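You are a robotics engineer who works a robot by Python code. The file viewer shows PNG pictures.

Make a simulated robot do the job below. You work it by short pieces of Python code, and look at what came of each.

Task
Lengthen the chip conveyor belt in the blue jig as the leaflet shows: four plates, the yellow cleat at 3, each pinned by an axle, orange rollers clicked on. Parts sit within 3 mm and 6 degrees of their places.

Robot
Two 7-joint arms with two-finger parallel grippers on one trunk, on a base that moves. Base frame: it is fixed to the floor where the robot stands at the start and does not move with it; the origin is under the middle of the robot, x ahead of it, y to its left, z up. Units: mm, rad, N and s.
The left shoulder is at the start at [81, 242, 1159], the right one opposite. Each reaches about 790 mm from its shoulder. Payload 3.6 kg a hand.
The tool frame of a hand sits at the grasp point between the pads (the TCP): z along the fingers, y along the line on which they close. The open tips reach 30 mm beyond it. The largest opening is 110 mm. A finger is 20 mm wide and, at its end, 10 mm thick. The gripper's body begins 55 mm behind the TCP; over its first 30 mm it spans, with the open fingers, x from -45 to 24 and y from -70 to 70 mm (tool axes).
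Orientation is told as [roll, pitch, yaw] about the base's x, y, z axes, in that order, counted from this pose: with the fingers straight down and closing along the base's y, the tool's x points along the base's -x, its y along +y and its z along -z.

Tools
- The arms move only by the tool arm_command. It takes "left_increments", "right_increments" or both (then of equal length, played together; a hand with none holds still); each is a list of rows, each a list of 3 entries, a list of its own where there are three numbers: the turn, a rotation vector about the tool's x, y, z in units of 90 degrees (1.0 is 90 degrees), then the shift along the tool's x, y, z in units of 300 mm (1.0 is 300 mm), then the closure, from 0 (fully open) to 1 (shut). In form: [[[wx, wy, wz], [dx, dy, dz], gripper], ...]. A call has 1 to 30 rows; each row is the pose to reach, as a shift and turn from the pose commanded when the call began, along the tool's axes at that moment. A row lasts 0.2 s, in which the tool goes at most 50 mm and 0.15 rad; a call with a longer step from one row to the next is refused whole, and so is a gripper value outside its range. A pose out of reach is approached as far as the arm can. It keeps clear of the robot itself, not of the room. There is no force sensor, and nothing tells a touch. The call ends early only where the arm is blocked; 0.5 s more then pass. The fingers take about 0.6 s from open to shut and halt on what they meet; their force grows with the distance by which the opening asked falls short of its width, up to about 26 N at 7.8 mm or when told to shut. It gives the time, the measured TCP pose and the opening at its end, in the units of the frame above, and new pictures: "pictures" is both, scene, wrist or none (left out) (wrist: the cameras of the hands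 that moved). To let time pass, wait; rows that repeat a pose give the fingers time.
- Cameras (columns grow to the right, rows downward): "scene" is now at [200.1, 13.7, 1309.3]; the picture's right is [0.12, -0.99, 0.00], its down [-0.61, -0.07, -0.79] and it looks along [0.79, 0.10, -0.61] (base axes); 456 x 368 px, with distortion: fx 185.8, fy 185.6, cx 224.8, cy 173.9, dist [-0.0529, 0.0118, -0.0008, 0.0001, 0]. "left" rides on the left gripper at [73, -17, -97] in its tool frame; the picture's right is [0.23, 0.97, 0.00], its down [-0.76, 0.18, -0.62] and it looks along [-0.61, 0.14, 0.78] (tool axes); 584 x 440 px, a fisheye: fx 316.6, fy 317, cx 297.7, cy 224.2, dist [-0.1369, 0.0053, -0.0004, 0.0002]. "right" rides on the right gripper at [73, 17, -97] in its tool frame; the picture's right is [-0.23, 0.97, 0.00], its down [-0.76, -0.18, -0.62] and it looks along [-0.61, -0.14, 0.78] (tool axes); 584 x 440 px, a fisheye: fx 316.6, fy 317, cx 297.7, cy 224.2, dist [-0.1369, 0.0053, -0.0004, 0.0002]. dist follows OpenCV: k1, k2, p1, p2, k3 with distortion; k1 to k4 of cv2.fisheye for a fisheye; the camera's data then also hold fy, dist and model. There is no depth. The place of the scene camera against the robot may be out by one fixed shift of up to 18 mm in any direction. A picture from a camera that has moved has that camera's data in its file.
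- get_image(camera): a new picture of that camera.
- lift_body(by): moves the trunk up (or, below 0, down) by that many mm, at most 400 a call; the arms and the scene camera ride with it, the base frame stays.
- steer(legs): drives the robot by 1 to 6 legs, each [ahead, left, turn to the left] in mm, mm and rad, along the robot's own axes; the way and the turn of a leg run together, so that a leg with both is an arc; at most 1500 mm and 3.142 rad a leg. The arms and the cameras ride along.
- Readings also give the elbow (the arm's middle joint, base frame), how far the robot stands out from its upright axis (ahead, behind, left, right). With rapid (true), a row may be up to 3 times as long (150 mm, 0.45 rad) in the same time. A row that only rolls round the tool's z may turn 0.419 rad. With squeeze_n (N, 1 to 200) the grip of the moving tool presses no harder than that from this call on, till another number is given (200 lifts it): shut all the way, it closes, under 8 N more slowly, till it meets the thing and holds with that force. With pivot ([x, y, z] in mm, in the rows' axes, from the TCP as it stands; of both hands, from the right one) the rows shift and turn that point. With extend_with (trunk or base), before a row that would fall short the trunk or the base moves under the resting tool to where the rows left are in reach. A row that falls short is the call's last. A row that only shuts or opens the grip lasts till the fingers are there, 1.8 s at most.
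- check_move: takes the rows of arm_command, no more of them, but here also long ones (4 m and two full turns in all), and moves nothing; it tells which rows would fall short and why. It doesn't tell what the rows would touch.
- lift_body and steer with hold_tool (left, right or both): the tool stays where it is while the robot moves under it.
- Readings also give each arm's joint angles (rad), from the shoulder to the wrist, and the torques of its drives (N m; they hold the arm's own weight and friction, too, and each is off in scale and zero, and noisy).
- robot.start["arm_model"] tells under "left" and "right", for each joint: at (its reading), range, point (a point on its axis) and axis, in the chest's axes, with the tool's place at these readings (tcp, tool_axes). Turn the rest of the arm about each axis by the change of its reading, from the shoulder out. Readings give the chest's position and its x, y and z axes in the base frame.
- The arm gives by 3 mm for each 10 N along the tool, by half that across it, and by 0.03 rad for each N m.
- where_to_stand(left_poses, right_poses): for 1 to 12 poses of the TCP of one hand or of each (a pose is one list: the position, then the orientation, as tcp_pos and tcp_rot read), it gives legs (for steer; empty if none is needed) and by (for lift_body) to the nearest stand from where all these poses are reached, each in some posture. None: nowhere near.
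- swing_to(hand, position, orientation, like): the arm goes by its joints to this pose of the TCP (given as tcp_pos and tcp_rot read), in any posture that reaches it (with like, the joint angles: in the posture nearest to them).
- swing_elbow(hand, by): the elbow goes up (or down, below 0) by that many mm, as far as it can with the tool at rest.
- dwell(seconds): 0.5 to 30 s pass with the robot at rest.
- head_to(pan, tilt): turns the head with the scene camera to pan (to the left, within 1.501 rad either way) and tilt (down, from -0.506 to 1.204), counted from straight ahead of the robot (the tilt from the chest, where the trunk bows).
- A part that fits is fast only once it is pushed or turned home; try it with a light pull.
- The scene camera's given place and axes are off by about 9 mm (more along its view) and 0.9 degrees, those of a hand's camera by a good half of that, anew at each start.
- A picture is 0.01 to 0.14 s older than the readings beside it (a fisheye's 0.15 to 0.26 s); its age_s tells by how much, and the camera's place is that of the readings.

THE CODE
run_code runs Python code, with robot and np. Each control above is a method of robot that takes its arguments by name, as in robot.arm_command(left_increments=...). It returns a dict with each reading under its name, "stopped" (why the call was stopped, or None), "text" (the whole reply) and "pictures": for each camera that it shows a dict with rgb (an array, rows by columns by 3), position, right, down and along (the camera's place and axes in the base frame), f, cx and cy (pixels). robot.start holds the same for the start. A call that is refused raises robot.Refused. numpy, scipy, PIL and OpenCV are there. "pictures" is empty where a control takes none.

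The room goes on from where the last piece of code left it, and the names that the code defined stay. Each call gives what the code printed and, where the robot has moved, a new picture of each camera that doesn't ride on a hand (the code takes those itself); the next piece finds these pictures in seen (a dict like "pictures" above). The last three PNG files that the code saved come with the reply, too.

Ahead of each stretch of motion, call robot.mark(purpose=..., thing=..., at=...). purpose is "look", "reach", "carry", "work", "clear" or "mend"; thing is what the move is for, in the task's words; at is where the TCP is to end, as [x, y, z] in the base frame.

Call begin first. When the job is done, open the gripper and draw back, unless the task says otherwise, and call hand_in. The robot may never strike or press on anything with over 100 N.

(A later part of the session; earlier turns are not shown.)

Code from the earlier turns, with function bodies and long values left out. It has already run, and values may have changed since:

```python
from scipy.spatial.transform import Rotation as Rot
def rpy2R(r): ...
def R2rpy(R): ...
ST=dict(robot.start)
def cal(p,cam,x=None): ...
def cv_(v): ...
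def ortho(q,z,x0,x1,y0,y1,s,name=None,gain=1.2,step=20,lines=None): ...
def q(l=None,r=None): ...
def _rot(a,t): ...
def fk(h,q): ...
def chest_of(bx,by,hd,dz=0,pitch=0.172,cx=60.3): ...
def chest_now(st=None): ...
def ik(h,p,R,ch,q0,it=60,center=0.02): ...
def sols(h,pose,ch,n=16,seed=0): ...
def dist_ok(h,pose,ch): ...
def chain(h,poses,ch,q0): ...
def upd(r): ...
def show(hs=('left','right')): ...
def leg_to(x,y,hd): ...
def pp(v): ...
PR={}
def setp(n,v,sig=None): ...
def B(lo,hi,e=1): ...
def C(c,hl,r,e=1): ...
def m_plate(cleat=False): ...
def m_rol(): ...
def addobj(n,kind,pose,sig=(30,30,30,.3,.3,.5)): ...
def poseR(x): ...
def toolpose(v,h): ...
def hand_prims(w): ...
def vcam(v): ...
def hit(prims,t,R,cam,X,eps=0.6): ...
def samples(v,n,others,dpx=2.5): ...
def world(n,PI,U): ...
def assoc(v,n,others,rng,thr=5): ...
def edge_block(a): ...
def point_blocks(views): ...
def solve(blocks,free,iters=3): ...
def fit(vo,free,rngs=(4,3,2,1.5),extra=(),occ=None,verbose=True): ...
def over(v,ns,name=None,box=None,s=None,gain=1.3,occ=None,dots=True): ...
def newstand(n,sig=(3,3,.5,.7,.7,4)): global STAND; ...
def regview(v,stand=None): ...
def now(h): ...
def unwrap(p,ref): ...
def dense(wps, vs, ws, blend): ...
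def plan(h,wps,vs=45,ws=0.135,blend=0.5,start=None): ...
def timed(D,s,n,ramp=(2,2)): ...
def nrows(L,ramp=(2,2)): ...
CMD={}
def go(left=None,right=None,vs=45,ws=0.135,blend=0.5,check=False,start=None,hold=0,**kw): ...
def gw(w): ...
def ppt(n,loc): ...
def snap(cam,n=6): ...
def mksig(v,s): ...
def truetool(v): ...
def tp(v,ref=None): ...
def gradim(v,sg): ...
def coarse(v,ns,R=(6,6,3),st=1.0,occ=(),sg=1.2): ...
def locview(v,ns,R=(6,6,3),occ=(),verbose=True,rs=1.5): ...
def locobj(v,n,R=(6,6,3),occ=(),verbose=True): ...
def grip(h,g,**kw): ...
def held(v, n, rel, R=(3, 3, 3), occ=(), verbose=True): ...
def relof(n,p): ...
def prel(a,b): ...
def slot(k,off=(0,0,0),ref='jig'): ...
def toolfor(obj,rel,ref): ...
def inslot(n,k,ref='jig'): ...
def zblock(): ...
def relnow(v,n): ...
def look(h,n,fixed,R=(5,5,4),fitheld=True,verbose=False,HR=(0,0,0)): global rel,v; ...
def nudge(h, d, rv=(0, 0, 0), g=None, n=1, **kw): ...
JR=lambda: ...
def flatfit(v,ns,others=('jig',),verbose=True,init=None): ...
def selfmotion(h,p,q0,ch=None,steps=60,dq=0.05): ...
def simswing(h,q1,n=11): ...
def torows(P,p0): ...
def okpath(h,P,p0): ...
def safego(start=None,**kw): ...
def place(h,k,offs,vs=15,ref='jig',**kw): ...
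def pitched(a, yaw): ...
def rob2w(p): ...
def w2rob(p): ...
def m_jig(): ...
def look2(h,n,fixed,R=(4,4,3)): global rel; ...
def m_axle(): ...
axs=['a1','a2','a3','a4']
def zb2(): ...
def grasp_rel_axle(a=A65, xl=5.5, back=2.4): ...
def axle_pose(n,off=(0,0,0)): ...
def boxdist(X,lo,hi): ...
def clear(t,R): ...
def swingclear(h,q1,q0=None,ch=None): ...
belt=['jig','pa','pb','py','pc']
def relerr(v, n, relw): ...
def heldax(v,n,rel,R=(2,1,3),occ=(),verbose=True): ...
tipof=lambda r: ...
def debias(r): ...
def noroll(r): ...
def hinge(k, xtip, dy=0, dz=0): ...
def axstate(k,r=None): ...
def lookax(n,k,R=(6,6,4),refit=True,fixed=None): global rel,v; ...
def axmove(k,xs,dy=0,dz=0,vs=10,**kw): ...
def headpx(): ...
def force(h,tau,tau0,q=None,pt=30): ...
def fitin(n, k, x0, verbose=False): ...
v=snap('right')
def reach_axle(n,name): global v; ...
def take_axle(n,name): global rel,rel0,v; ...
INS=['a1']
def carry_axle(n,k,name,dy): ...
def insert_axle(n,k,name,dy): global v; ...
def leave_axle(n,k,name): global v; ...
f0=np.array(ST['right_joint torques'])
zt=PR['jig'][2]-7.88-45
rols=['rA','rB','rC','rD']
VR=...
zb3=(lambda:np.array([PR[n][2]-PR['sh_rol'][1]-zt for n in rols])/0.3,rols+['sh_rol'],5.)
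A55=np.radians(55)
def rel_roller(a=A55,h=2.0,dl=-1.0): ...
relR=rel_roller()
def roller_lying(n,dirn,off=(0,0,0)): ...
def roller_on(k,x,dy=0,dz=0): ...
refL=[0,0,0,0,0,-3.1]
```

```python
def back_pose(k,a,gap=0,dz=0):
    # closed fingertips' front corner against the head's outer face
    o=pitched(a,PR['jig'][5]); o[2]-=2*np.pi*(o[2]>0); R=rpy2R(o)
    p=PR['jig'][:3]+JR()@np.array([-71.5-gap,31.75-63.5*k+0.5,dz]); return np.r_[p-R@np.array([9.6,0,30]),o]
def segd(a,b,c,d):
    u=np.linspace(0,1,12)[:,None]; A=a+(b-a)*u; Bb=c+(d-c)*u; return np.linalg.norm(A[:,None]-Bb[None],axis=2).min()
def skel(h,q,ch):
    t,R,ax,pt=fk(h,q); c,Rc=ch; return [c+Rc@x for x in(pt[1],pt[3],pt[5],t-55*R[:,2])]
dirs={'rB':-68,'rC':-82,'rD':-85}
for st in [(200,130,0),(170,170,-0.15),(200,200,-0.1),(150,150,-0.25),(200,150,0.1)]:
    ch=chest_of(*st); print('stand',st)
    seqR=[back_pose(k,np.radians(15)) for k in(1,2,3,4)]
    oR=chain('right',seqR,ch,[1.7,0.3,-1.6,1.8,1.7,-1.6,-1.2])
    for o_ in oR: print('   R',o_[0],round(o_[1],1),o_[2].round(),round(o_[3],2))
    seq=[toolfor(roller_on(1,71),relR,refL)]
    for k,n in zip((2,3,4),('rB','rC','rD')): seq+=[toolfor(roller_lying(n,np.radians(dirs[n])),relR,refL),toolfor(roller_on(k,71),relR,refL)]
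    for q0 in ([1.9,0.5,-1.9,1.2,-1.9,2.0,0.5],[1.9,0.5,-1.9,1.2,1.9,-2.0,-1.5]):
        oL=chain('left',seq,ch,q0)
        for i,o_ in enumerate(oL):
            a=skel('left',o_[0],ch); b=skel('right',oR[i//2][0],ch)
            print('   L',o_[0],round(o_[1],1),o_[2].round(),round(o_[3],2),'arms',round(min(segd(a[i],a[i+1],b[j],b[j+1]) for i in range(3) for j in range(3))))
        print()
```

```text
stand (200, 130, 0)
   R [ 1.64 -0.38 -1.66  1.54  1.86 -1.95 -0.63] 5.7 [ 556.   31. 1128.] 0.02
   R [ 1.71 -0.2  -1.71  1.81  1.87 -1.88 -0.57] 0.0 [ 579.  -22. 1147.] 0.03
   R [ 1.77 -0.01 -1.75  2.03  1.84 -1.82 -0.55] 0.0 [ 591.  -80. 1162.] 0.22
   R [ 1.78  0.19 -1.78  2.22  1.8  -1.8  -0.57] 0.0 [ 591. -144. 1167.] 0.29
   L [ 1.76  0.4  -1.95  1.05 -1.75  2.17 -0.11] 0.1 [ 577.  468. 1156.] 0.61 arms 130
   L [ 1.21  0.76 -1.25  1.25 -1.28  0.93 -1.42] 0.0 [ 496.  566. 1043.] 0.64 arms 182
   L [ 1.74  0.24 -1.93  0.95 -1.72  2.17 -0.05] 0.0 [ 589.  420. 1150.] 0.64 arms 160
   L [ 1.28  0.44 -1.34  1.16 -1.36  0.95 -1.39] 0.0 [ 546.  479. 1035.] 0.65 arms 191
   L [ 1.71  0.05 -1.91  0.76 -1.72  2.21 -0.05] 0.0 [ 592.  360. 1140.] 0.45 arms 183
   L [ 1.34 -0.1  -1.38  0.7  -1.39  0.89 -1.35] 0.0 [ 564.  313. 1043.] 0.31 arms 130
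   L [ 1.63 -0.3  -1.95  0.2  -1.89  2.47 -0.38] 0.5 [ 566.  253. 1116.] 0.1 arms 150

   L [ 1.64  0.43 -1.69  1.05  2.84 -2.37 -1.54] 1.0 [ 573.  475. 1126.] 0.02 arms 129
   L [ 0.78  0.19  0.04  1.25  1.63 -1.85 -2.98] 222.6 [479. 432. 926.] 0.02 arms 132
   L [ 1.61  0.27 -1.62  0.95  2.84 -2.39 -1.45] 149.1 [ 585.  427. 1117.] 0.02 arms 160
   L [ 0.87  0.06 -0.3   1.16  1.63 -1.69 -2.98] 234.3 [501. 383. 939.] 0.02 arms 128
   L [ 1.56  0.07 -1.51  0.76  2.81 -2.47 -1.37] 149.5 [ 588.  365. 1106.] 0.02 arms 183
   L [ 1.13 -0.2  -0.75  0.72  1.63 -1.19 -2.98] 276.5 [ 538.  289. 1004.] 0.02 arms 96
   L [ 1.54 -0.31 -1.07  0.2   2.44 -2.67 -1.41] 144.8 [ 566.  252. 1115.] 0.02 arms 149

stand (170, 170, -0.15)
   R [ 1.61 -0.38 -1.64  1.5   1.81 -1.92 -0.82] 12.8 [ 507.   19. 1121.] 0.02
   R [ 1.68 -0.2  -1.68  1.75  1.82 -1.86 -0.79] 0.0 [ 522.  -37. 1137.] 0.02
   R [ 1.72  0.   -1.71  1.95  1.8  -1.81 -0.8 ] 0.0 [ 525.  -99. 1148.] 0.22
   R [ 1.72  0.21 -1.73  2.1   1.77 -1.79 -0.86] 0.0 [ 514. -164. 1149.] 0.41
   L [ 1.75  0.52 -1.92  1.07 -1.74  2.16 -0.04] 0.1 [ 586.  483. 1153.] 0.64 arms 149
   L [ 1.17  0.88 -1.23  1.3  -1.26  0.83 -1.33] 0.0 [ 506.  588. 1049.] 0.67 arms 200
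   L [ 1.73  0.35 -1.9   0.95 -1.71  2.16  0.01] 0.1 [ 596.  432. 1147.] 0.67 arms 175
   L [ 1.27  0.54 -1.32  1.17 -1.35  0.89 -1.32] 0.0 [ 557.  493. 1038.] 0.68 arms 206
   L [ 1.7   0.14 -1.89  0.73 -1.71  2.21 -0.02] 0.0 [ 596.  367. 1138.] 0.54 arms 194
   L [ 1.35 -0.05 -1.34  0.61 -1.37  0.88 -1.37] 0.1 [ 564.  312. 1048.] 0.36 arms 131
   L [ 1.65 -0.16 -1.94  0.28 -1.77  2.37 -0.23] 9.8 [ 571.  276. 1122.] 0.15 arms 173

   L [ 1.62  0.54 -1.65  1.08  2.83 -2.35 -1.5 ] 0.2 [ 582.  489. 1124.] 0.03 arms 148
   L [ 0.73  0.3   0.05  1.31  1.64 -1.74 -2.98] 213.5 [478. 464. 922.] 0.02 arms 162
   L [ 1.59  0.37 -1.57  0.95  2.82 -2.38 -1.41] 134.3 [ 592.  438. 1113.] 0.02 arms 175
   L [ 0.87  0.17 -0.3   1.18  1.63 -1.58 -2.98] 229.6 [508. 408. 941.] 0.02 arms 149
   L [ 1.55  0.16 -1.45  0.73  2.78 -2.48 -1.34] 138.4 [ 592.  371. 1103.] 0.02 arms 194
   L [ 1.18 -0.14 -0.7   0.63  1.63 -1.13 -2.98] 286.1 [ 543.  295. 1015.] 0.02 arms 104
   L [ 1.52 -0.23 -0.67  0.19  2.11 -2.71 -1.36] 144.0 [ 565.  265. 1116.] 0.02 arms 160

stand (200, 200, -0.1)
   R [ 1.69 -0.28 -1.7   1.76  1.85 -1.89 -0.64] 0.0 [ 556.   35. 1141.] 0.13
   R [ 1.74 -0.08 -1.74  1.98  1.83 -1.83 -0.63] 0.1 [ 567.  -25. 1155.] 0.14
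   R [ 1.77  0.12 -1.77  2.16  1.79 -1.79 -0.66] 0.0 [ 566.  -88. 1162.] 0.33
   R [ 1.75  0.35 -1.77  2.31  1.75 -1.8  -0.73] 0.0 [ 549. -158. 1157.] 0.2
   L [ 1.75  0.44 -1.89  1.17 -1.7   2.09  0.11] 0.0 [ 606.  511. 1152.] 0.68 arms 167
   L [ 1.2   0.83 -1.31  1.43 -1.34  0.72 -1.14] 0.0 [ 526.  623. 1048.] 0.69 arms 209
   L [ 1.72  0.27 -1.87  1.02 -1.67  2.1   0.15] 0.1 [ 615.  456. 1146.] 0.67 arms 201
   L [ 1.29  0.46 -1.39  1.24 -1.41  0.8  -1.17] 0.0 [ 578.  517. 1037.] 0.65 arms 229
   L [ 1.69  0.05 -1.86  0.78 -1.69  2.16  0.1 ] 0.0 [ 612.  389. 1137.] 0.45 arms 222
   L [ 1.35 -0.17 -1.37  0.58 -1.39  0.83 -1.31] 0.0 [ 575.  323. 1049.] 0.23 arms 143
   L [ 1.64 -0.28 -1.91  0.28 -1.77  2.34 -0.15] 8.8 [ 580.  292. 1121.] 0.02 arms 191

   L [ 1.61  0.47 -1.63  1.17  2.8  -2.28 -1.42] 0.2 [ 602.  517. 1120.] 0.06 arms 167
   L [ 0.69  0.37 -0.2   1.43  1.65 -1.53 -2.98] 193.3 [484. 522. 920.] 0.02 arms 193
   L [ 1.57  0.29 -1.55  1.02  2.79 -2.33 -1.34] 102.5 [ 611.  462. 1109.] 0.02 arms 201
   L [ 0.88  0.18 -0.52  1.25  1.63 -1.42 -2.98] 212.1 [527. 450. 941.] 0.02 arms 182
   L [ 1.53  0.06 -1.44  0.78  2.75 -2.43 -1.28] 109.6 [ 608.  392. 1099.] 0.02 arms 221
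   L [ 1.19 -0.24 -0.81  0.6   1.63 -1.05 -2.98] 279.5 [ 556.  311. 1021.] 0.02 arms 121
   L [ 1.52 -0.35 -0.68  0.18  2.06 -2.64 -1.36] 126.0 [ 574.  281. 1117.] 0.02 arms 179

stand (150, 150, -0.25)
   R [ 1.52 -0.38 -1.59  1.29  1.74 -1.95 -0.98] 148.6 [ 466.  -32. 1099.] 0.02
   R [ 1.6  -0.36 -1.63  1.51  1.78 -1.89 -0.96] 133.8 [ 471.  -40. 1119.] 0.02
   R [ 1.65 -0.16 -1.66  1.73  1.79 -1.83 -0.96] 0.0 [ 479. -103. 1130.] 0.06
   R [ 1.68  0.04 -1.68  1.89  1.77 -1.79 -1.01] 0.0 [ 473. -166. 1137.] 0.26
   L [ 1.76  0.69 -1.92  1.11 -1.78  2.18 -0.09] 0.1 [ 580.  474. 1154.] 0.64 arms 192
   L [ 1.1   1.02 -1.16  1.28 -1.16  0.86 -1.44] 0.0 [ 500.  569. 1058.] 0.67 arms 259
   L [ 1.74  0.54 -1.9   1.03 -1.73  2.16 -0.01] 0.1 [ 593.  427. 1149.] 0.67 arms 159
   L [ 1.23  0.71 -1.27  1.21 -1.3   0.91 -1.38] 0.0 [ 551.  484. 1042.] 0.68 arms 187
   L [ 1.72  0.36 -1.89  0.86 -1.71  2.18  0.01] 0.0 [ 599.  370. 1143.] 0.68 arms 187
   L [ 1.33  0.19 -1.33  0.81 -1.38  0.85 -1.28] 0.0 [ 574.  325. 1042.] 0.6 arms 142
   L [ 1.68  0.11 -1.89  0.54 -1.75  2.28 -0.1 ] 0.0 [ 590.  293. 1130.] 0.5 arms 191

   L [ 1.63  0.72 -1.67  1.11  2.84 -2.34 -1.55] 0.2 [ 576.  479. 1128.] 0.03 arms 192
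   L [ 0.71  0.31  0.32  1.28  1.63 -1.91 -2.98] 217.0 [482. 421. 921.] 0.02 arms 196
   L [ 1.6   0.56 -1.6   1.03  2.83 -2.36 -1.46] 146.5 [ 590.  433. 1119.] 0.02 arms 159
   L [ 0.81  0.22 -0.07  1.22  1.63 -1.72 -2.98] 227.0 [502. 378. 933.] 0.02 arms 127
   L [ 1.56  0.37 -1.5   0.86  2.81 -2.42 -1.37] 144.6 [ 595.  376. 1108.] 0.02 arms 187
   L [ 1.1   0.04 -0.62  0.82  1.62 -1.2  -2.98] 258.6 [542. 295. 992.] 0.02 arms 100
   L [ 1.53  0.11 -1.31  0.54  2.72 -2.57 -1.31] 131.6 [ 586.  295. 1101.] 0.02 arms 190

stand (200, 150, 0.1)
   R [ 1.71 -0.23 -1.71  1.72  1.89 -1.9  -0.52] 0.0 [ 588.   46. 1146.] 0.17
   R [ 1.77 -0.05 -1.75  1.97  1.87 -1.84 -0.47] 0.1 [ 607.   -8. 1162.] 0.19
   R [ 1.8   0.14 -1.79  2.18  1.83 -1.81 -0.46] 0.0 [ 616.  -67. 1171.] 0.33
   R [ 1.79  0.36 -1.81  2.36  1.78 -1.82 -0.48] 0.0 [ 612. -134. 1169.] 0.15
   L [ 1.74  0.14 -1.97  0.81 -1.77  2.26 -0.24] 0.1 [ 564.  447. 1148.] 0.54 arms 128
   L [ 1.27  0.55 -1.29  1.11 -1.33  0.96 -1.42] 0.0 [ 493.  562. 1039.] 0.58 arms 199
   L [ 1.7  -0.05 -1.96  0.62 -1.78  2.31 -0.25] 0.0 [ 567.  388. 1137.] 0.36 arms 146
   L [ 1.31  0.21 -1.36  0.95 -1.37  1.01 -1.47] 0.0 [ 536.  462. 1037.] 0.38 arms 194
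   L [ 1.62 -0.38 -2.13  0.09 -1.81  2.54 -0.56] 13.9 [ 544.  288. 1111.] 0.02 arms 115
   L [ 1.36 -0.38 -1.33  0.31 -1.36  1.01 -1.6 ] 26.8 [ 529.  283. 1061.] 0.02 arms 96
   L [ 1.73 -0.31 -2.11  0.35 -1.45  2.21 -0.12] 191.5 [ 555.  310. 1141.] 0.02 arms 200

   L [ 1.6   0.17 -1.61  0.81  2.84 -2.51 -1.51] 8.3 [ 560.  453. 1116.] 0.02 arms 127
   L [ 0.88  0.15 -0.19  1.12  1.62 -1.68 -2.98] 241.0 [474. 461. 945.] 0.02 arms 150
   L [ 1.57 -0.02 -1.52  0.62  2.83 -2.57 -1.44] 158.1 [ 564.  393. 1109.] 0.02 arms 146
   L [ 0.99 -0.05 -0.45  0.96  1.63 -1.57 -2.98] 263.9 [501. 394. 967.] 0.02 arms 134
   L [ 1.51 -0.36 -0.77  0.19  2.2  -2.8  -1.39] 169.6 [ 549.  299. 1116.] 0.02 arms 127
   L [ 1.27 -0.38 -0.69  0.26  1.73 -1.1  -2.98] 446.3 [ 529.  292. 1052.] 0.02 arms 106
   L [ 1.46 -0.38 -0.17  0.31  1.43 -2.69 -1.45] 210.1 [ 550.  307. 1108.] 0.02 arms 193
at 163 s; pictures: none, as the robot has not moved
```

```python
def rollx(R,phi): return Rot.from_rotvec(JR()[:,0]*phi).as_matrix()@R
PHL,PHR=np.radians(-25),np.radians(30)
def back_pose(k,gap=0,dz=0,a=np.radians(18)):
    R=rollx(rpy2R(pitched(a,PR['jig'][5])),PHR)
    p=PR['jig'][:3]+JR()@np.array([-71.5-gap,31.75-63.5*k+0.5,dz]); return unwrap(np.r_[p-R@np.array([9.6,0,30]),R2rpy(R)],refL)
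def roller_on(k,x,dy=0,dz=0):
    ex=JR()[:,0]; ez=np.array([0,0,-1.]); return PR['jig'][:3]+JR()@np.array([x,31.75-63.5*k+dy,dz]),rollx(np.c_[ex,np.cross(ez,ex),ez],PHL)
print(back_pose(1),back_pose(1)[:3]-190*rpy2R(back_pose(1)[3:])[:,2]); T=toolfor(roller_on(1,71),relR,refL); print(T,T[:3]-190*rpy2R(T[3:])[:,2])
for st in [(205,190,-0.05),(190,170,-0.12),(215,170,-0.1)]:
    ch=chest_of(*st); print('stand',st)
    oR=chain('right',[back_pose(k) for k in(1,2,3,4)],ch,[1.7,0.3,-1.6,1.8,1.7,-1.6,-1.2])
    for o_ in oR: print('   R',o_[0],round(o_[1],1),o_[2].round(),round(o_[3],2))
    seq=[toolfor(roller_on(1,71),relR,refL)]
    for k,n in zip((2,3,4),('rB','rC','rD')): seq+=[toolfor(roller_lying(n,np.radians(dirs[n])),relR,refL),toolfor(roller_on(k,71),relR,refL)]
    for i,o_ in enumerate(chain('left',seq,ch,[1.9,0.5,-1.9,1.2,-1.9,2.0,0.5])):
        a=skel('left',o_[0],ch); b=skel('right',oR[i//2][0],ch)
        print('   L',o_[0],round(o_[1],1),o_[2].round(),round(o_[3],2),'arms',round(min(segd(a[i],a[i+1],b[j],b[j+1]) for i in range(3) for j in range(3))))
for d in (0,-20,-40,-60):
    T=toolfor(roller_lying('rA',np.radians(d),(-25,0,45)),relR,refL)
    qa,e,el,m=ik('left',T[:3],rpy2R(T[3:]),chest_now(),[1.3,0.8,-1.4,1.8,-1.0,0.9,-1.2]); print(d,T,qa,round(e,1),el.round(),round(m,2),swingclear('left',qa))
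```

```text
[528.79 302.17 922.23  -0.55   0.27  -3.25] [ 475.34  208.61 1078.72]
[709.88 332.49 916.46   0.52  -0.55  -3.37] [ 814.92  404.39 1057.52]
stand (205, 190, -0.05)
   R [ 1.37  0.08 -1.59  2.13  1.23 -1.62 -0.64] 0.0 [ 564.  -65. 1046.] 0.39
   R [ 1.31  0.29 -1.54  2.3   1.23 -1.64 -0.71] 0.0 [ 548. -132. 1031.] 0.21
   R [ 1.24  0.53 -1.46  2.43  1.25 -1.6  -0.86] 0.0 [ 515. -201. 1026.] 0.08
   R [ 1.15  0.79 -1.34  2.49  1.28 -1.5  -1.07] 16.7 [ 464. -266. 1030.] 0.02
   L [ 1.61  0.57 -1.69  1.19 -1.54  1.95 -0.11] 0.0 [ 578.  559. 1120.] 0.88 arms 240
   L [ 1.19  0.77 -1.26  1.39 -1.39  0.79 -1.17] 0.0 [ 517.  613. 1039.] 0.87 arms 292
   L [ 1.6   0.42 -1.66  1.12 -1.52  1.9  -0.01] 0.0 [ 594.  514. 1114.] 0.83 arms 240
   L [ 1.27  0.4  -1.35  1.21 -1.45  0.85 -1.21] 0.0 [ 569.  510. 1031.] 0.76 arms 258
   L [ 1.59  0.25 -1.65  0.99 -1.51  1.88  0.04] 0.0 [ 604.  460. 1110.] 0.62 arms 240
   L [ 1.34 -0.23 -1.36  0.52 -1.4   0.87 -1.36] 0.0 [ 567.  314. 1050.] 0.17 arms 168
   L [ 1.58  0.03 -1.63  0.75 -1.54  1.92  0.02] 0.0 [ 603.  393. 1107.] 0.27 arms 234
stand (190, 170, -0.12)
   R [ 1.35 -0.04 -1.57  1.97  1.24 -1.56 -0.77] 0.0 [ 530.  -73. 1042.] 0.36
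   R [ 1.31  0.17 -1.52  2.15  1.25 -1.59 -0.83] 0.0 [ 520. -137. 1031.] 0.37
   R [ 1.27  0.39 -1.46  2.29  1.28 -1.56 -0.94] 0.0 [ 495. -203. 1027.] 0.23
   R [ 1.21  0.62 -1.38  2.38  1.32 -1.49 -1.11] 0.0 [ 455. -265. 1028.] 0.13
   L [ 1.61  0.7  -1.69  1.21 -1.56  1.98 -0.16] 0.0 [ 572.  547. 1123.] 0.88 arms 240
   L [ 1.14  0.88 -1.2   1.38 -1.32  0.81 -1.26] 0.0 [ 510.  599. 1044.] 0.87 arms 272
   L [ 1.59  0.56 -1.66  1.16 -1.53  1.92 -0.05] 0.0 [ 589.  507. 1116.] 0.89 arms 240
   L [ 1.25  0.53 -1.31  1.25 -1.42  0.87 -1.25] 0.0 [ 564.  504. 1032.] 0.88 arms 255
   L [ 1.59  0.4  -1.64  1.05 -1.51  1.89  0.03] 0.0 [ 602.  458. 1112.] 0.77 arms 240
   L [ 1.33 -0.03 -1.36  0.74 -1.43  0.83 -1.25] 0.0 [ 579.  330. 1042.] 0.38 arms 178
   L [ 1.58  0.2  -1.63  0.87 -1.52  1.89  0.04] 0.0 [ 607.  396. 1108.] 0.45 arms 240
stand (215, 170, -0.1)
   R [ 1.36 -0.04 -1.6   2.05  1.23 -1.62 -0.65] 0.0 [ 560.  -66. 1042.] 0.36
   R [ 1.32  0.17 -1.56  2.23  1.23 -1.64 -0.7 ] 0.0 [ 551. -131. 1032.] 0.28
   R [ 1.27  0.4  -1.51  2.38  1.24 -1.61 -0.81] 0.0 [ 526. -200. 1026.] 0.14
   R [ 1.19  0.65 -1.4   2.48  1.28 -1.54 -1.  ] 0.0 [ 482. -266. 1025.] 0.03
   L [ 1.59  0.74 -1.66  1.34 -1.55  1.93 -0.07] 0.0 [ 583.  565. 1120.] 0.9 arms 240
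   L [ 1.13  0.91 -1.23  1.49 -1.35  0.76 -1.19] 0.0 [ 519.  614. 1046.] 0.85 arms 263
   L [ 1.58  0.59 -1.64  1.29 -1.53  1.86  0.05] 0.0 [ 602.  525. 1114.] 0.86 arms 240
   L [ 1.24  0.56 -1.34  1.37 -1.45  0.81 -1.15] 0.0 [ 579.  519. 1032.] 0.89 arms 263
   L [ 1.58  0.43 -1.63  1.19 -1.51  1.82  0.13] 0.0 [ 618.  476. 1109.] 0.79 arms 240
   L [ 1.32  0.02 -1.41  0.91 -1.49  0.76 -1.09] 0.0 [ 602.  351. 1037.] 0.42 arms 197
   L [ 1.57  0.24 -1.62  1.03 -1.5   1.81  0.16] 0.0 [ 626.  418. 1106.] 0.47 arms 240
0 [440.79 227.92 919.2    0.     0.96  -3.14] [ 1.48  0.18 -1.71  1.77  0.81 -1.65 -1.05] 0.0 [ 217.  506. 1073.] 0.58 {'belt': 69, 'table': 46, 'rack': 270}
-20 [443.39 242.65 919.2    0.     0.96  -3.49] [ 1.87  0.24 -2.14  1.85 -2.84  0.99  1.54] 98.5 [ 219.  530. 1180.] 0.02 {'belt': 93, 'table': 12, 'rack': 285}
-40 [450.87 255.6  919.2    0.     0.96  -3.84] [ 1.32  0.49 -1.44  1.75 -2.61  0.79  0.35] 0.0 [ 162.  590. 1041.] 0.25 {'belt': 61, 'table': 46, 'rack': 281}
-60 [462.33 265.22 919.2    0.     0.96  -4.19] [ 1.45  0.49 -1.55  1.52 -1.63  0.59 -0.58] 0.0 [ 174.  593. 1074.] 0.89 {'belt': 48, 'table': 46, 'rack': 293}
at 163 s; pictures: none, as the robot has not moved
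```

```python
import inspect
show(); print(PHL,PHR,A55,PR['sh_rol'],PR.get('sh_ax'),[k for k in PR if k.startswith('sh_')])
```

```text
left [ 223.   538.5 1091.5] [-0.002, 0.001, 0.213] w 20.6 q [ 2.12  1.18 -1.57  2.13  2.69 -2.24  1.8 ] el [7.2, 716.3, 1212.3]
right [536.3 125.5 909. ] [0.006, 1.135, -3.092] w 29.0 q [ 1.41  0.61 -1.69  1.81  0.53 -1.61 -0.94] el [309.8, -157.0, 1065.0]
t 162.9 base [-102.7, 166.4, 0.2] chest [-42.5, 178.0, 1160.1]
-0.4363323129985824 0.5235987755982988 0.9599310885968813 [14.81  5.45  2.95] None ['sh_plate', 'sh_jig', 'sh_rol', 'sh_axle']
at 163 s; pictures: none, as the robot has not moved
```

```python
leave_axle('a4',4,'fourth axle'); show(['right'])
over(v,belt+INS,'a.png',box=(0,0,584,440),s=2,dots=False)
```

```text
right 3 rows; err [4.88 3.09 1.11] [12.8  2.2 10.5] w 40.0 q [ 1.41  0.64 -1.68  1.94  0.59 -1.74 -0.9 ]
a4 head at [-61.09   1.1    0.2 ]
py vs place 3 [0.92 1.18 0.  ] deg [-0.   -0.02 -0.29]
pc vs place 4 [0.51 0.69 0.  ] deg [-0.    0.01 -0.49]
right [512.8 126.2 923.1] [0.009, 1.135, -3.089] w 40.0 q [ 1.41  0.64 -1.68  1.94  0.59 -1.74 -0.9 ] el [309.1, -163.3, 1066.3]
t 164.7 base [-102.4, 166.4, 0.2] chest [-39.2, 177.1, 1158.7]
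at 165 s; pictures: scene, a.png
```

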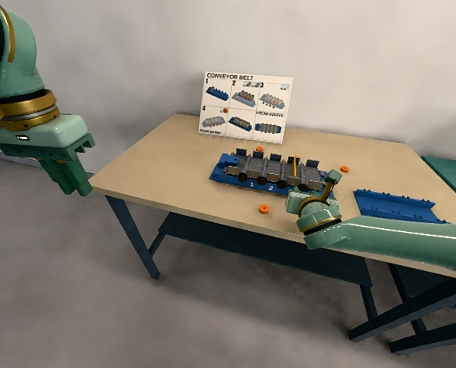

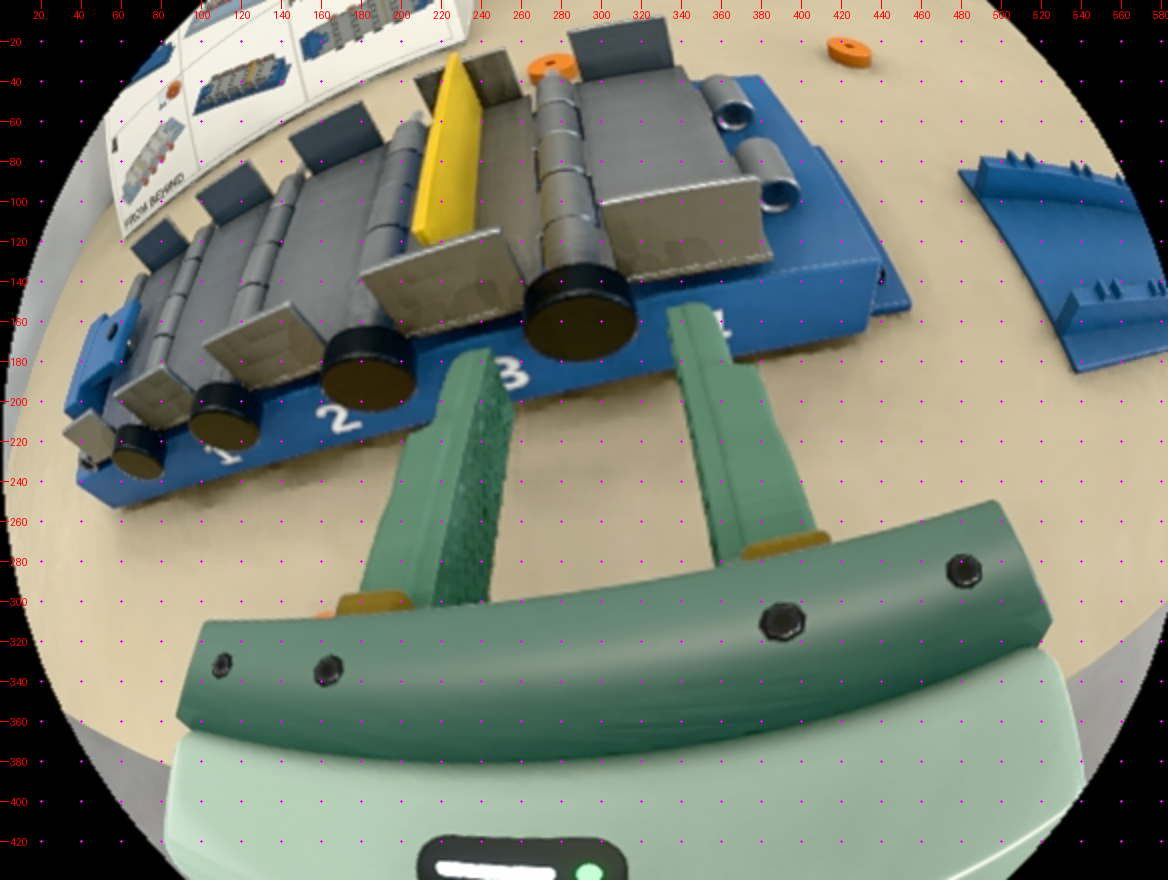

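```python
relR=rel_roller()
bp=back_pose(1); print('back1',bp)
park=np.r_[rob2w([350,-140,1020]),bp[3:5],bp[5]+0.32]; park=unwrap(park,CMD['right']); print(park)
go(right=[np.r_[park,1.0]],check=True)
ch=chest_now()
o=chain('right',[now('right'),park],ch,ST['right_joint angles']); print(o[-1])
qR=o[-1][0]
TA=toolfor(roller_lying('rA',np.radians(-60),(-25,0,45)),relR,refL); print(TA)
qL,e,el,m=ik('left',TA[:3],rpy2R(TA[3:]),ch,[1.45,0.49,-1.55,1.52,-1.63,0.59,-0.58]); print(qL,e,el,m)
print(swingclear('left',qL)); simswing('left',qL)
q0=np.array(ST['left_joint angles']); SR=skel('right',qR,ch)
print([round(min(segd(*skel('left',q0+(qL-q0)*u,ch)[i:i+2],*SR[j:j+2]) for i in range(3) for j in range(3))) for u in np.linspace(0,1,11)])
```

```text
back1 [528.79 302.17 922.23  -0.55   0.27  -3.25]
[ 268.44   98.72 1020.     -0.55    0.27   -2.93]
right 10 rows: right hand would fall short: row 8, 9, 10 (row 8: joint 4 at its end (1 is at the shoulder); short by 17.0 mm and 0.07 rad; the last pose is in reach with the trunk moved by 50.0 mm; with extend_with the robot looks for a place from which the rows are in reach)
(array([ 1.45,  1.14, -1.15,  2.49,  1.87, -1.38, -1.41]), np.float64(54.01178981204431), array([ 231.58, -291.97, 1121.83]), np.float64(0.020000000000000018))
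[462.33 265.22 919.2    0.     0.96  -4.19]
[ 1.42  0.5  -1.51  1.54 -1.69  0.63 -0.57] 1.2835927976658354e-05 [ 173.19  594.28 1065.1 ] 0.9021400408277913
{'belt': 49, 'table': 46, 'rack': 293}
code34:5: RuntimeWarning: invalid value encountered in arccos
  print(round(u,1),'tcp',t.round(),'tip',(t+30*R[:,2]).round(),'cam',(t+R@[73,0,-97]).round(),'tilt',round(np.degrees(np.arccos(-R[2,2])),1),'elbow',(c+Rc@pt[3]).round())
0.0 tcp [ 225.  539. 1091.] tip [ 225.  539. 1061.] cam [ 154.  523. 1188.] tilt nan elbow [   8.  716. 1210.]
0.1 tcp [ 299.  541. 1082.] tip [ 307.  543. 1053.] cam [ 205.  525. 1157.] tilt 15.0 elbow [  31.  710. 1206.]
0.2 tcp [ 375.  542. 1087.] tip [ 390.  545. 1061.] cam [ 262.  532. 1130.] tilt 32.4 elbow [  53.  703. 1199.]
0.3 tcp [ 442.  533. 1106.] tip [ 465.  536. 1086.] cam [ 321.  541. 1114.] tilt 50.5 elbow [  74.  694. 1190.]
0.4 tcp [ 494.  508. 1132.] tip [ 521.  509. 1120.] cam [ 379.  545. 1112.] tilt 68.0 elbow [  94.  684. 1178.]
0.5 tcp [ 523.  465. 1153.] tip [ 552.  461. 1149.] cam [ 429.  536. 1122.] tilt 82.6 elbow [ 113.  672. 1163.]
0.6 tcp [ 530.  407. 1156.] tip [ 558.  397. 1156.] cam [ 464.  508. 1137.] tilt 91.7 elbow [ 130.  659. 1146.]
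0.7 tcp [ 519.  347. 1130.] tip [ 543.  329. 1132.] cam [ 480.  461. 1144.] tilt 92.9 elbow [ 144.  645. 1128.]
0.8 tcp [ 498.  296. 1076.] tip [ 518.  273. 1074.] cam [ 479.  402. 1132.] tilt 85.7 elbow [ 157.  629. 1108.]
0.9 tcp [ 477.  267. 1001.] tip [492. 243. 992.] cam [ 464.  344. 1095.] tilt 72.1 elbow [ 166.  612. 1087.]
1.0 tcp [462. 265. 919.] tip [475. 244. 902.] cam [ 444.  298. 1035.] tilt 55.0 elbow [ 173.  594. 1065.]
[483, 480, 480, 474, 459, 440, 415, 370, 324, 299, 306]
at 165 s; pictures: scene
```

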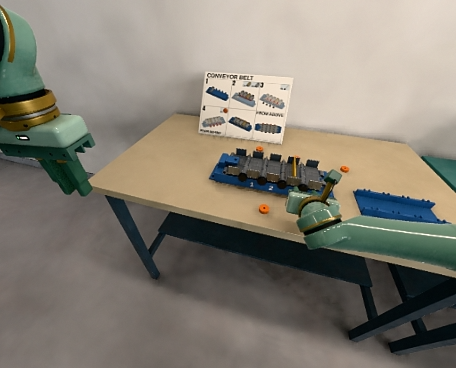

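```python
park=unwrap(np.r_[rob2w([430,-170,1015]),bp[3:5],bp[5]+0.32],CMD['right']); print(park)
o=chain('right',[now('right'),park],ch,ST['right_joint angles']); print(o[-1]); qR=o[-1][0]; SR=skel('right',qR,ch)
dmin=min(min(segd(*skel('left',q0+(qL-q0)*u,ch)[i:i+2],*SR[j:j+2]) for i in range(3) for j in range(3)) for u in np.linspace(0,1,11)); print(dmin)
P=go(right=[np.r_[park,1.0]],check=True)
print([clear(p[:3],rpy2R(p[3:6])) for p in P['right'][:4]])
```

```text
[ 352.8    85.22 1015.     -0.55    0.27   -2.93]
(array([ 1.39,  1.11, -1.1 ,  2.27,  1.97, -1.4 , -1.71]), np.float64(0.0213053815903598), array([ 235.45, -286.88, 1111.68]), np.float64(0.2319974453870164))
279.8234850552667
right 10 rows: every row is in reach
[{'belt': np.float64(19.68963962545945), 'table': np.float64(56.509504824798455), 'rack': np.float64(153.8766270814351)}, {'belt': np.float64(35.59999740358404), 'table': np.float64(63.427572574110854), 'rack': np.float64(159.00460661765013)}, {'belt': np.float64(53.95248764000716), 'table': np.float64(71.2460048829372), 'rack': np.float64(163.48527033405983)}, {'belt': np.float64(73.25606212647436), 'table': np.float64(79.28155940101851), 'rack': np.float64(169.29227916862743)}]
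at 165 s; pictures: scene
```

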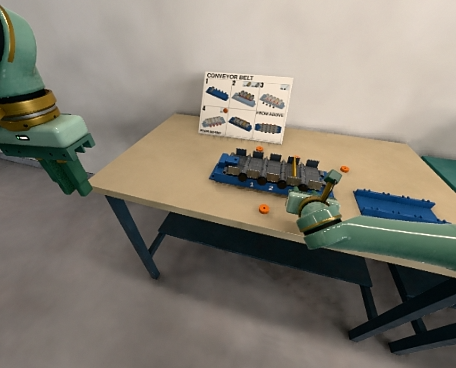

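```python
robot.mark(purpose='clear',thing='fourth axle',at=park[:3].tolist())
safego(right=[np.r_[park,1.0]])
robot.mark(purpose='reach',thing='first orange roller',at=TA[:3].tolist())
ori=[float(TA[3]),float(TA[4]),float((TA[5]+np.pi)%(2*np.pi)-np.pi)]
r=upd(robot.swing_to(hand='left',position=TA[:3].tolist(),orientation=ori,like=qL.tolist())); print(r['text'][:300])
CMD['left']=TA.copy(); show()
v=snap('left'); over(v,['rA'],'a.png',box=(0,0,584,440),s=2,occ=belt)
```

```text
right 10 rows; err [ 0.8  -1.82 -2.3 ] [ 3.6  3.1 -0.6] w 0.0 q [ 1.74  1.16 -1.51  2.28  1.96 -1.19 -1.79]
time_s: 173.6
left_tcp_pos: [461.7, 265.1, 918.5]
left_tcp_rot: [0.002, 0.964, 2.096]
left_grip_width: 20.6
left_joint angles: [1.412, 0.501, -1.499, 1.543, -1.695, 0.634, -0.562]
left_joint torques: [16.58, 0.58, 7.42, 1.38, 0.11, -0.53, 0.18]
left_elbow: [172.7, 596.0, 1063.9]
right_tcp_pos: [354.
left [461.7 265.1 918.5] [0.002, 0.964, 2.096] w 20.6 q [ 1.41  0.5  -1.5   1.54 -1.7   0.63 -0.56] el [172.7, 596.0, 1063.9]
right [ 354.6   82.3 1013.9] [-0.542, 0.274, -2.926] w 0.0 q [ 1.74  1.16 -1.51  2.28  1.96 -1.19 -1.8 ] el [231.3, -296.2, 1159.9]
t 173.6 base [-102.5, 166.4, 0.2] chest [-38.8, 176.1, 1159.0]
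at 174 s; pictures: scene, a.png
```

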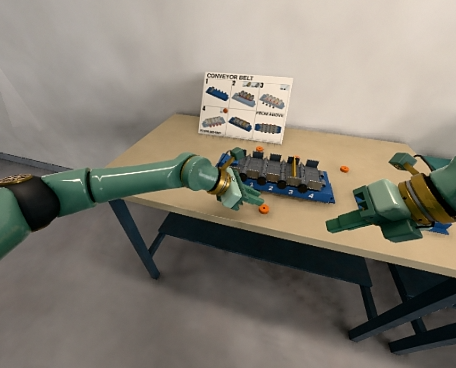

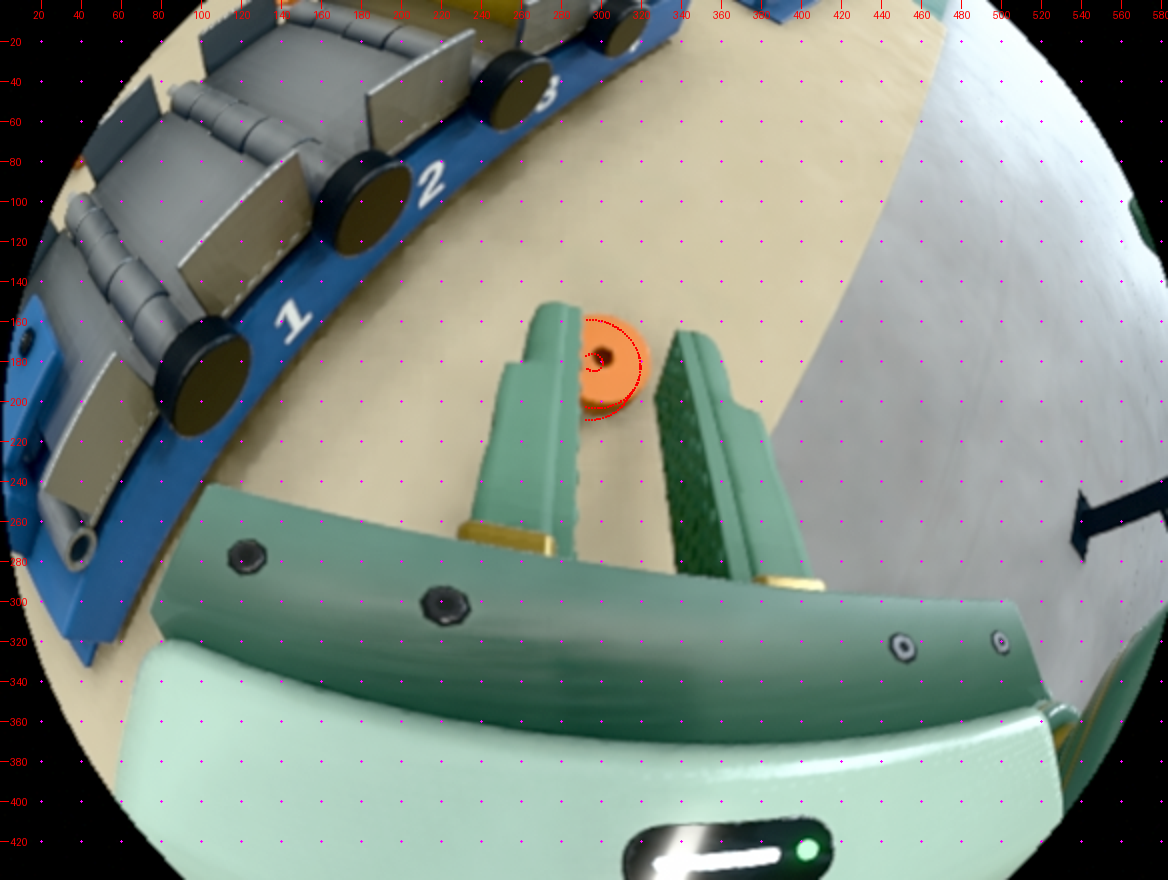

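```python
locview(v,belt+axs,R=(6,6,4),rs=3)
print('true tool',tp(v,TA),'meas',now('left'))
def fitrol(v,n,R=(5,5,0),zs=.3,verbose=True):
    x=PR[n].copy(); x[2]=852.65; setp(n,x,[8,8,zs,1e-6,1e-6,1e-6]); d,sc=coarse(v,[n],R,st=.5,occ=belt); PR[n][:3]+=d
    fit({v:[n]},[n],(3,2,1.5),occ=belt,verbose=verbose)
fitrol(v,'rA')
fitrol(v,'rA',zs=3)
over(v,['rA'],'a.png',occ=belt); over(v,belt+axs,'b.png',box=(0,0,400,340),s=3)
```

```text
fit: L90/jig n424 0.64 L90/pa n551 0.56 L90/pb n435 0.37 L90/py n119 0.57 L90/a1 n111 0.81 L90/a2 n117 0.37 L90/a3 n83 0.42 L90/a4 n48 0.76
dv_L90 [-0.5   0.85  0.08 -3.06 -3.23 -4.65] sd [0.15 0.11 0.11 0.58 0.88 0.52]
true tool [462.68 266.02 919.75   0.     0.96  -4.18] meas [461.7  265.1  918.5    0.     0.96   2.1 ]
fit: L90/rA n64 0.25
rA [482.42 226.66 852.75] deg [  0.   -89.94   0.  ] sd [0.08 0.18 0.29] [0. 0. 0.]
fit: L90/rA n64 0.20
rA [482.34 227.39 854.15] deg [  0.   -89.94   0.  ] sd [0.09 0.53 1.  ] [0. 0. 0.]
at 174 s; pictures: a.png, b.png
```

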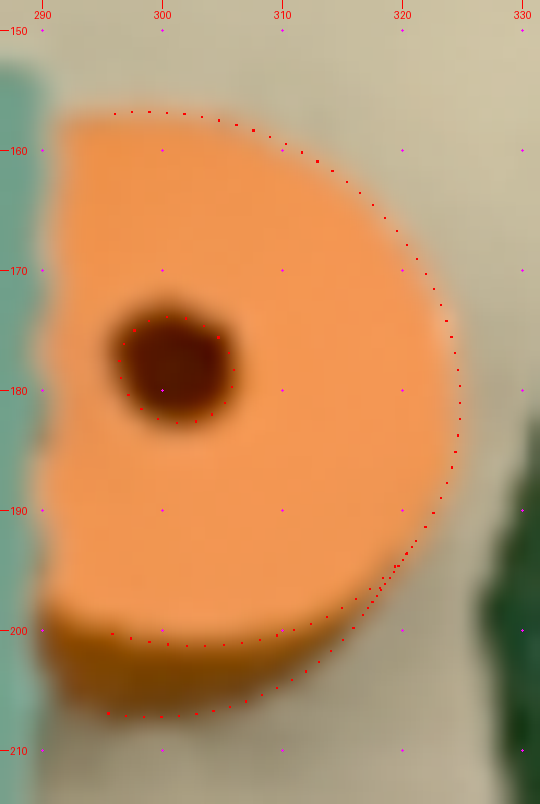

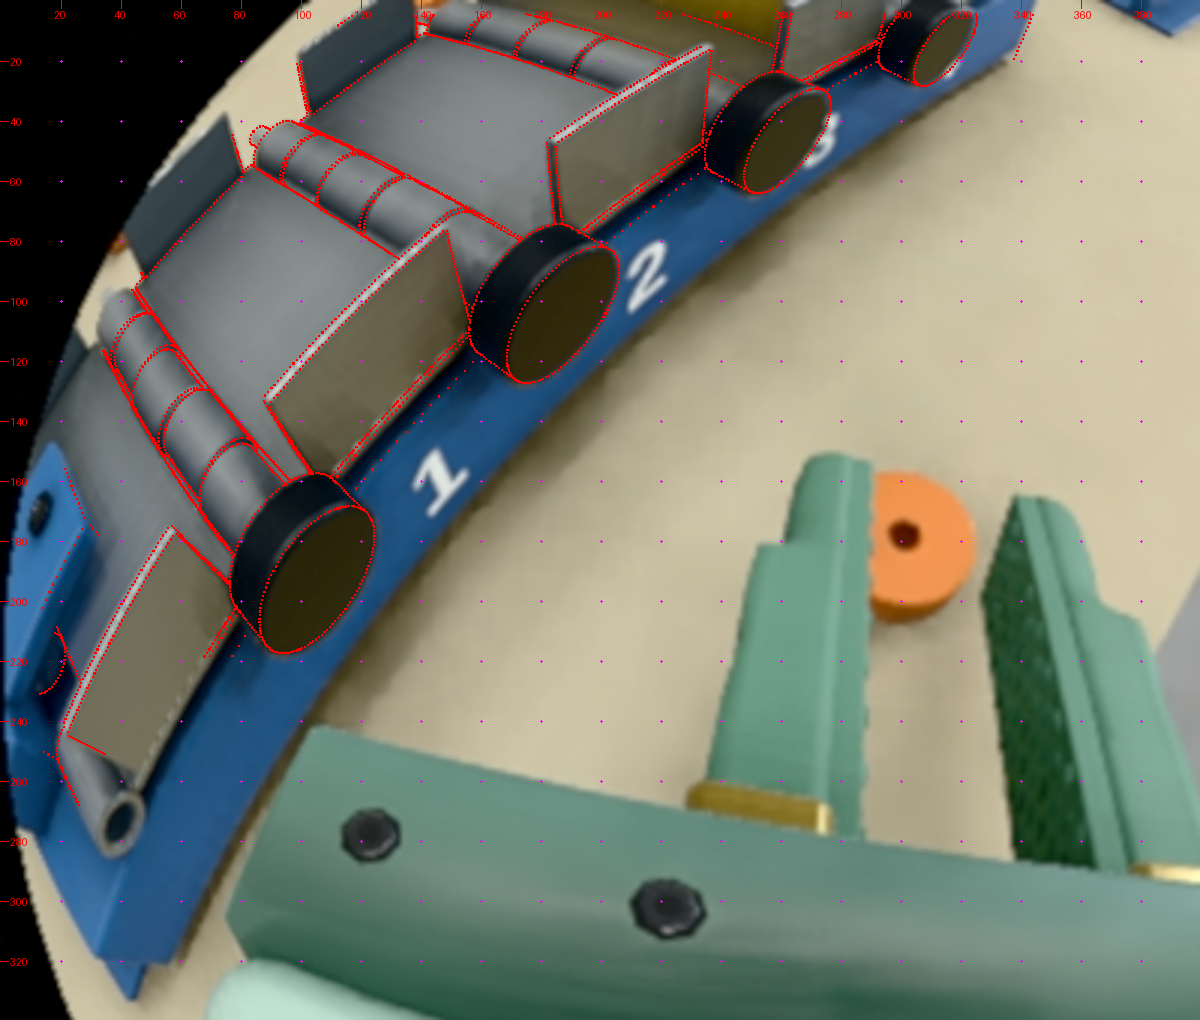

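```python
fitrol(v,'rA',verbose=False)
dA=np.radians(-60)
G=toolfor(roller_lying('rA',dA,(0,0,0)),relR,refL); print(G,clear(G[:3],rpy2R(G[3:])))
robot.mark(purpose='reach',thing='first orange roller',at=G[:3].tolist())
w1=toolfor(roller_lying('rA',dA,(-10,0,22)),relR,refL); w2=toolfor(roller_lying('rA',dA,(-1,0,4)),relR,refL)
safego(left=[np.r_[w1,gw(46)],np.r_[w2,gw(46)]],start={'left':tp(v,TA)},vs=15)
v=snap('left'); locview(v,belt+axs,R=(4,4,4),rs=3,verbose=False); print('true',tp(v,TA)-G,'meas',unwrap(now('left'),G)-G)
old=PR['rA'].copy(); fitrol(v,'rA'); print(relerr(v,'rA',relR))
over(v,['rA'],'a.png',box=(220,110,400,260),occ=belt)
```

```text
[473.38 242.31 874.37   0.     0.96  -4.19] {'belt': np.float64(38.90748633463632), 'table': np.float64(0.9760382105559984), 'rack': np.float64(269.4484715201808)}
left 5 rows; err [-1.98 -0.17  1.03] [ 0.   4.1 -7.4] w 45.7 q [ 1.34  0.4  -1.5   1.41 -1.67  0.59 -0.65]
true [-1.19  0.2   5.21  0.01 -0.    0.01] meas [-2.48  0.69  5.03  0.    0.   -0.01]
fit: L91/rA n148 0.49
rA [482.8  226.9  853.35] deg [  0.   -89.94   0.  ] sd [0.06 0.11 0.23] [0. 0. 0.]
(array([-4.56, -1.7 ,  0.8 ]), array([-119.66,   -0.35,    0.34]))
at 175 s; pictures: scene, a.png
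```

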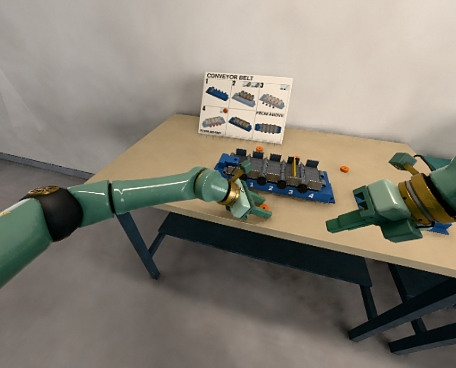

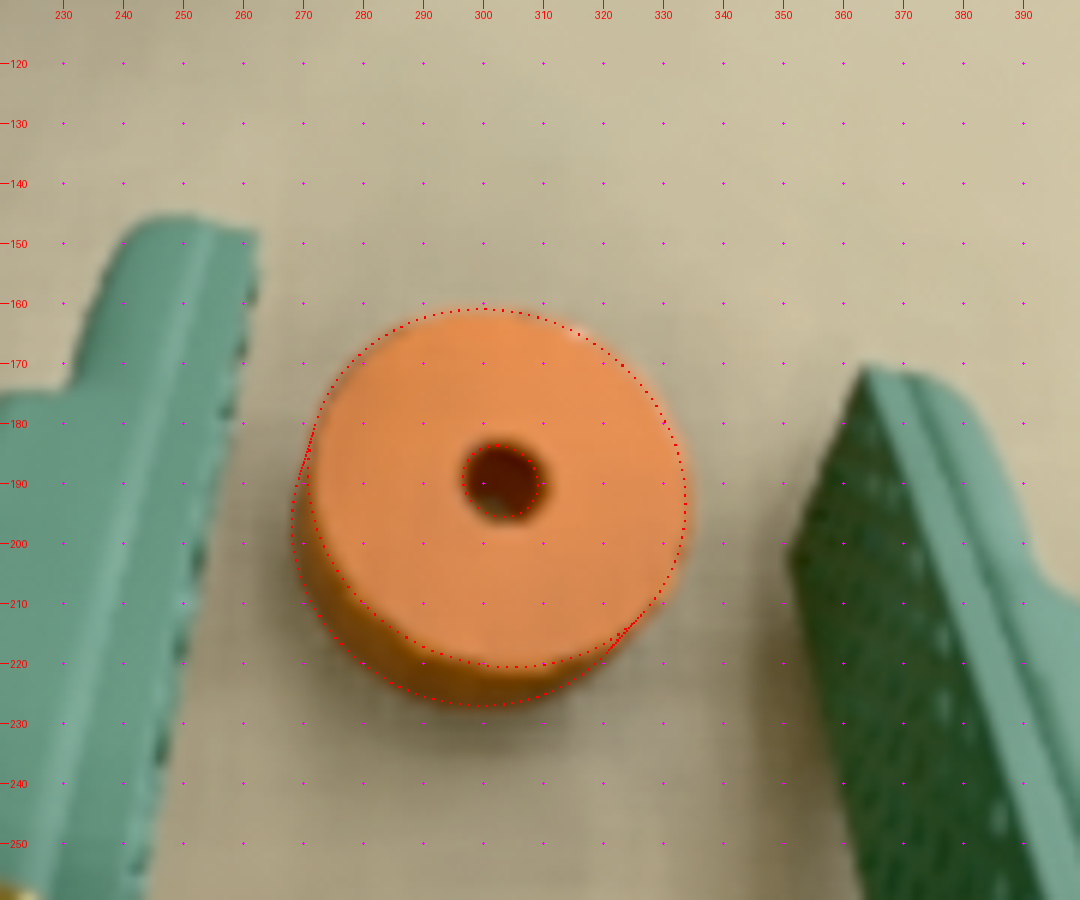

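```python
nudge('left',np.array([1.7,0.0,-4.6]),g=gw(38),n=2)
print('meas',unwrap(now('left'),G)-G)
grip('left',1.0)
print('meas',unwrap(now('left'),G)-G)
v=snap('left'); locview(v,belt+axs,R=(4,4,4),rs=3,verbose=False); print('true',tp(v,TA)-G)
fitrol(v,'rA',zs=.05); print(relerr(v,'rA',relR)); vA=v
over(v,['rA'],'a.png',box=(220,110,400,260),occ=belt)
```

```text
meas [ 0.42  0.49  1.83  0.    0.   -0.01]
width 28.9
meas [ 0.02  0.59  1.83  0.    0.01 -0.01]
true [0.36 1.4  1.75 0.01 0.   0.  ]
fit: L92/rA n104 0.62
rA [482.72 226.73 852.67] deg [  0.   -89.94   0.  ] sd [0.06 0.07 0.05] [0. 0. 0.]
(array([-1.88,  0.45,  1.06]), array([-119.68,   -0.45,    0.02]))
at 176 s; pictures: scene, a.png
```

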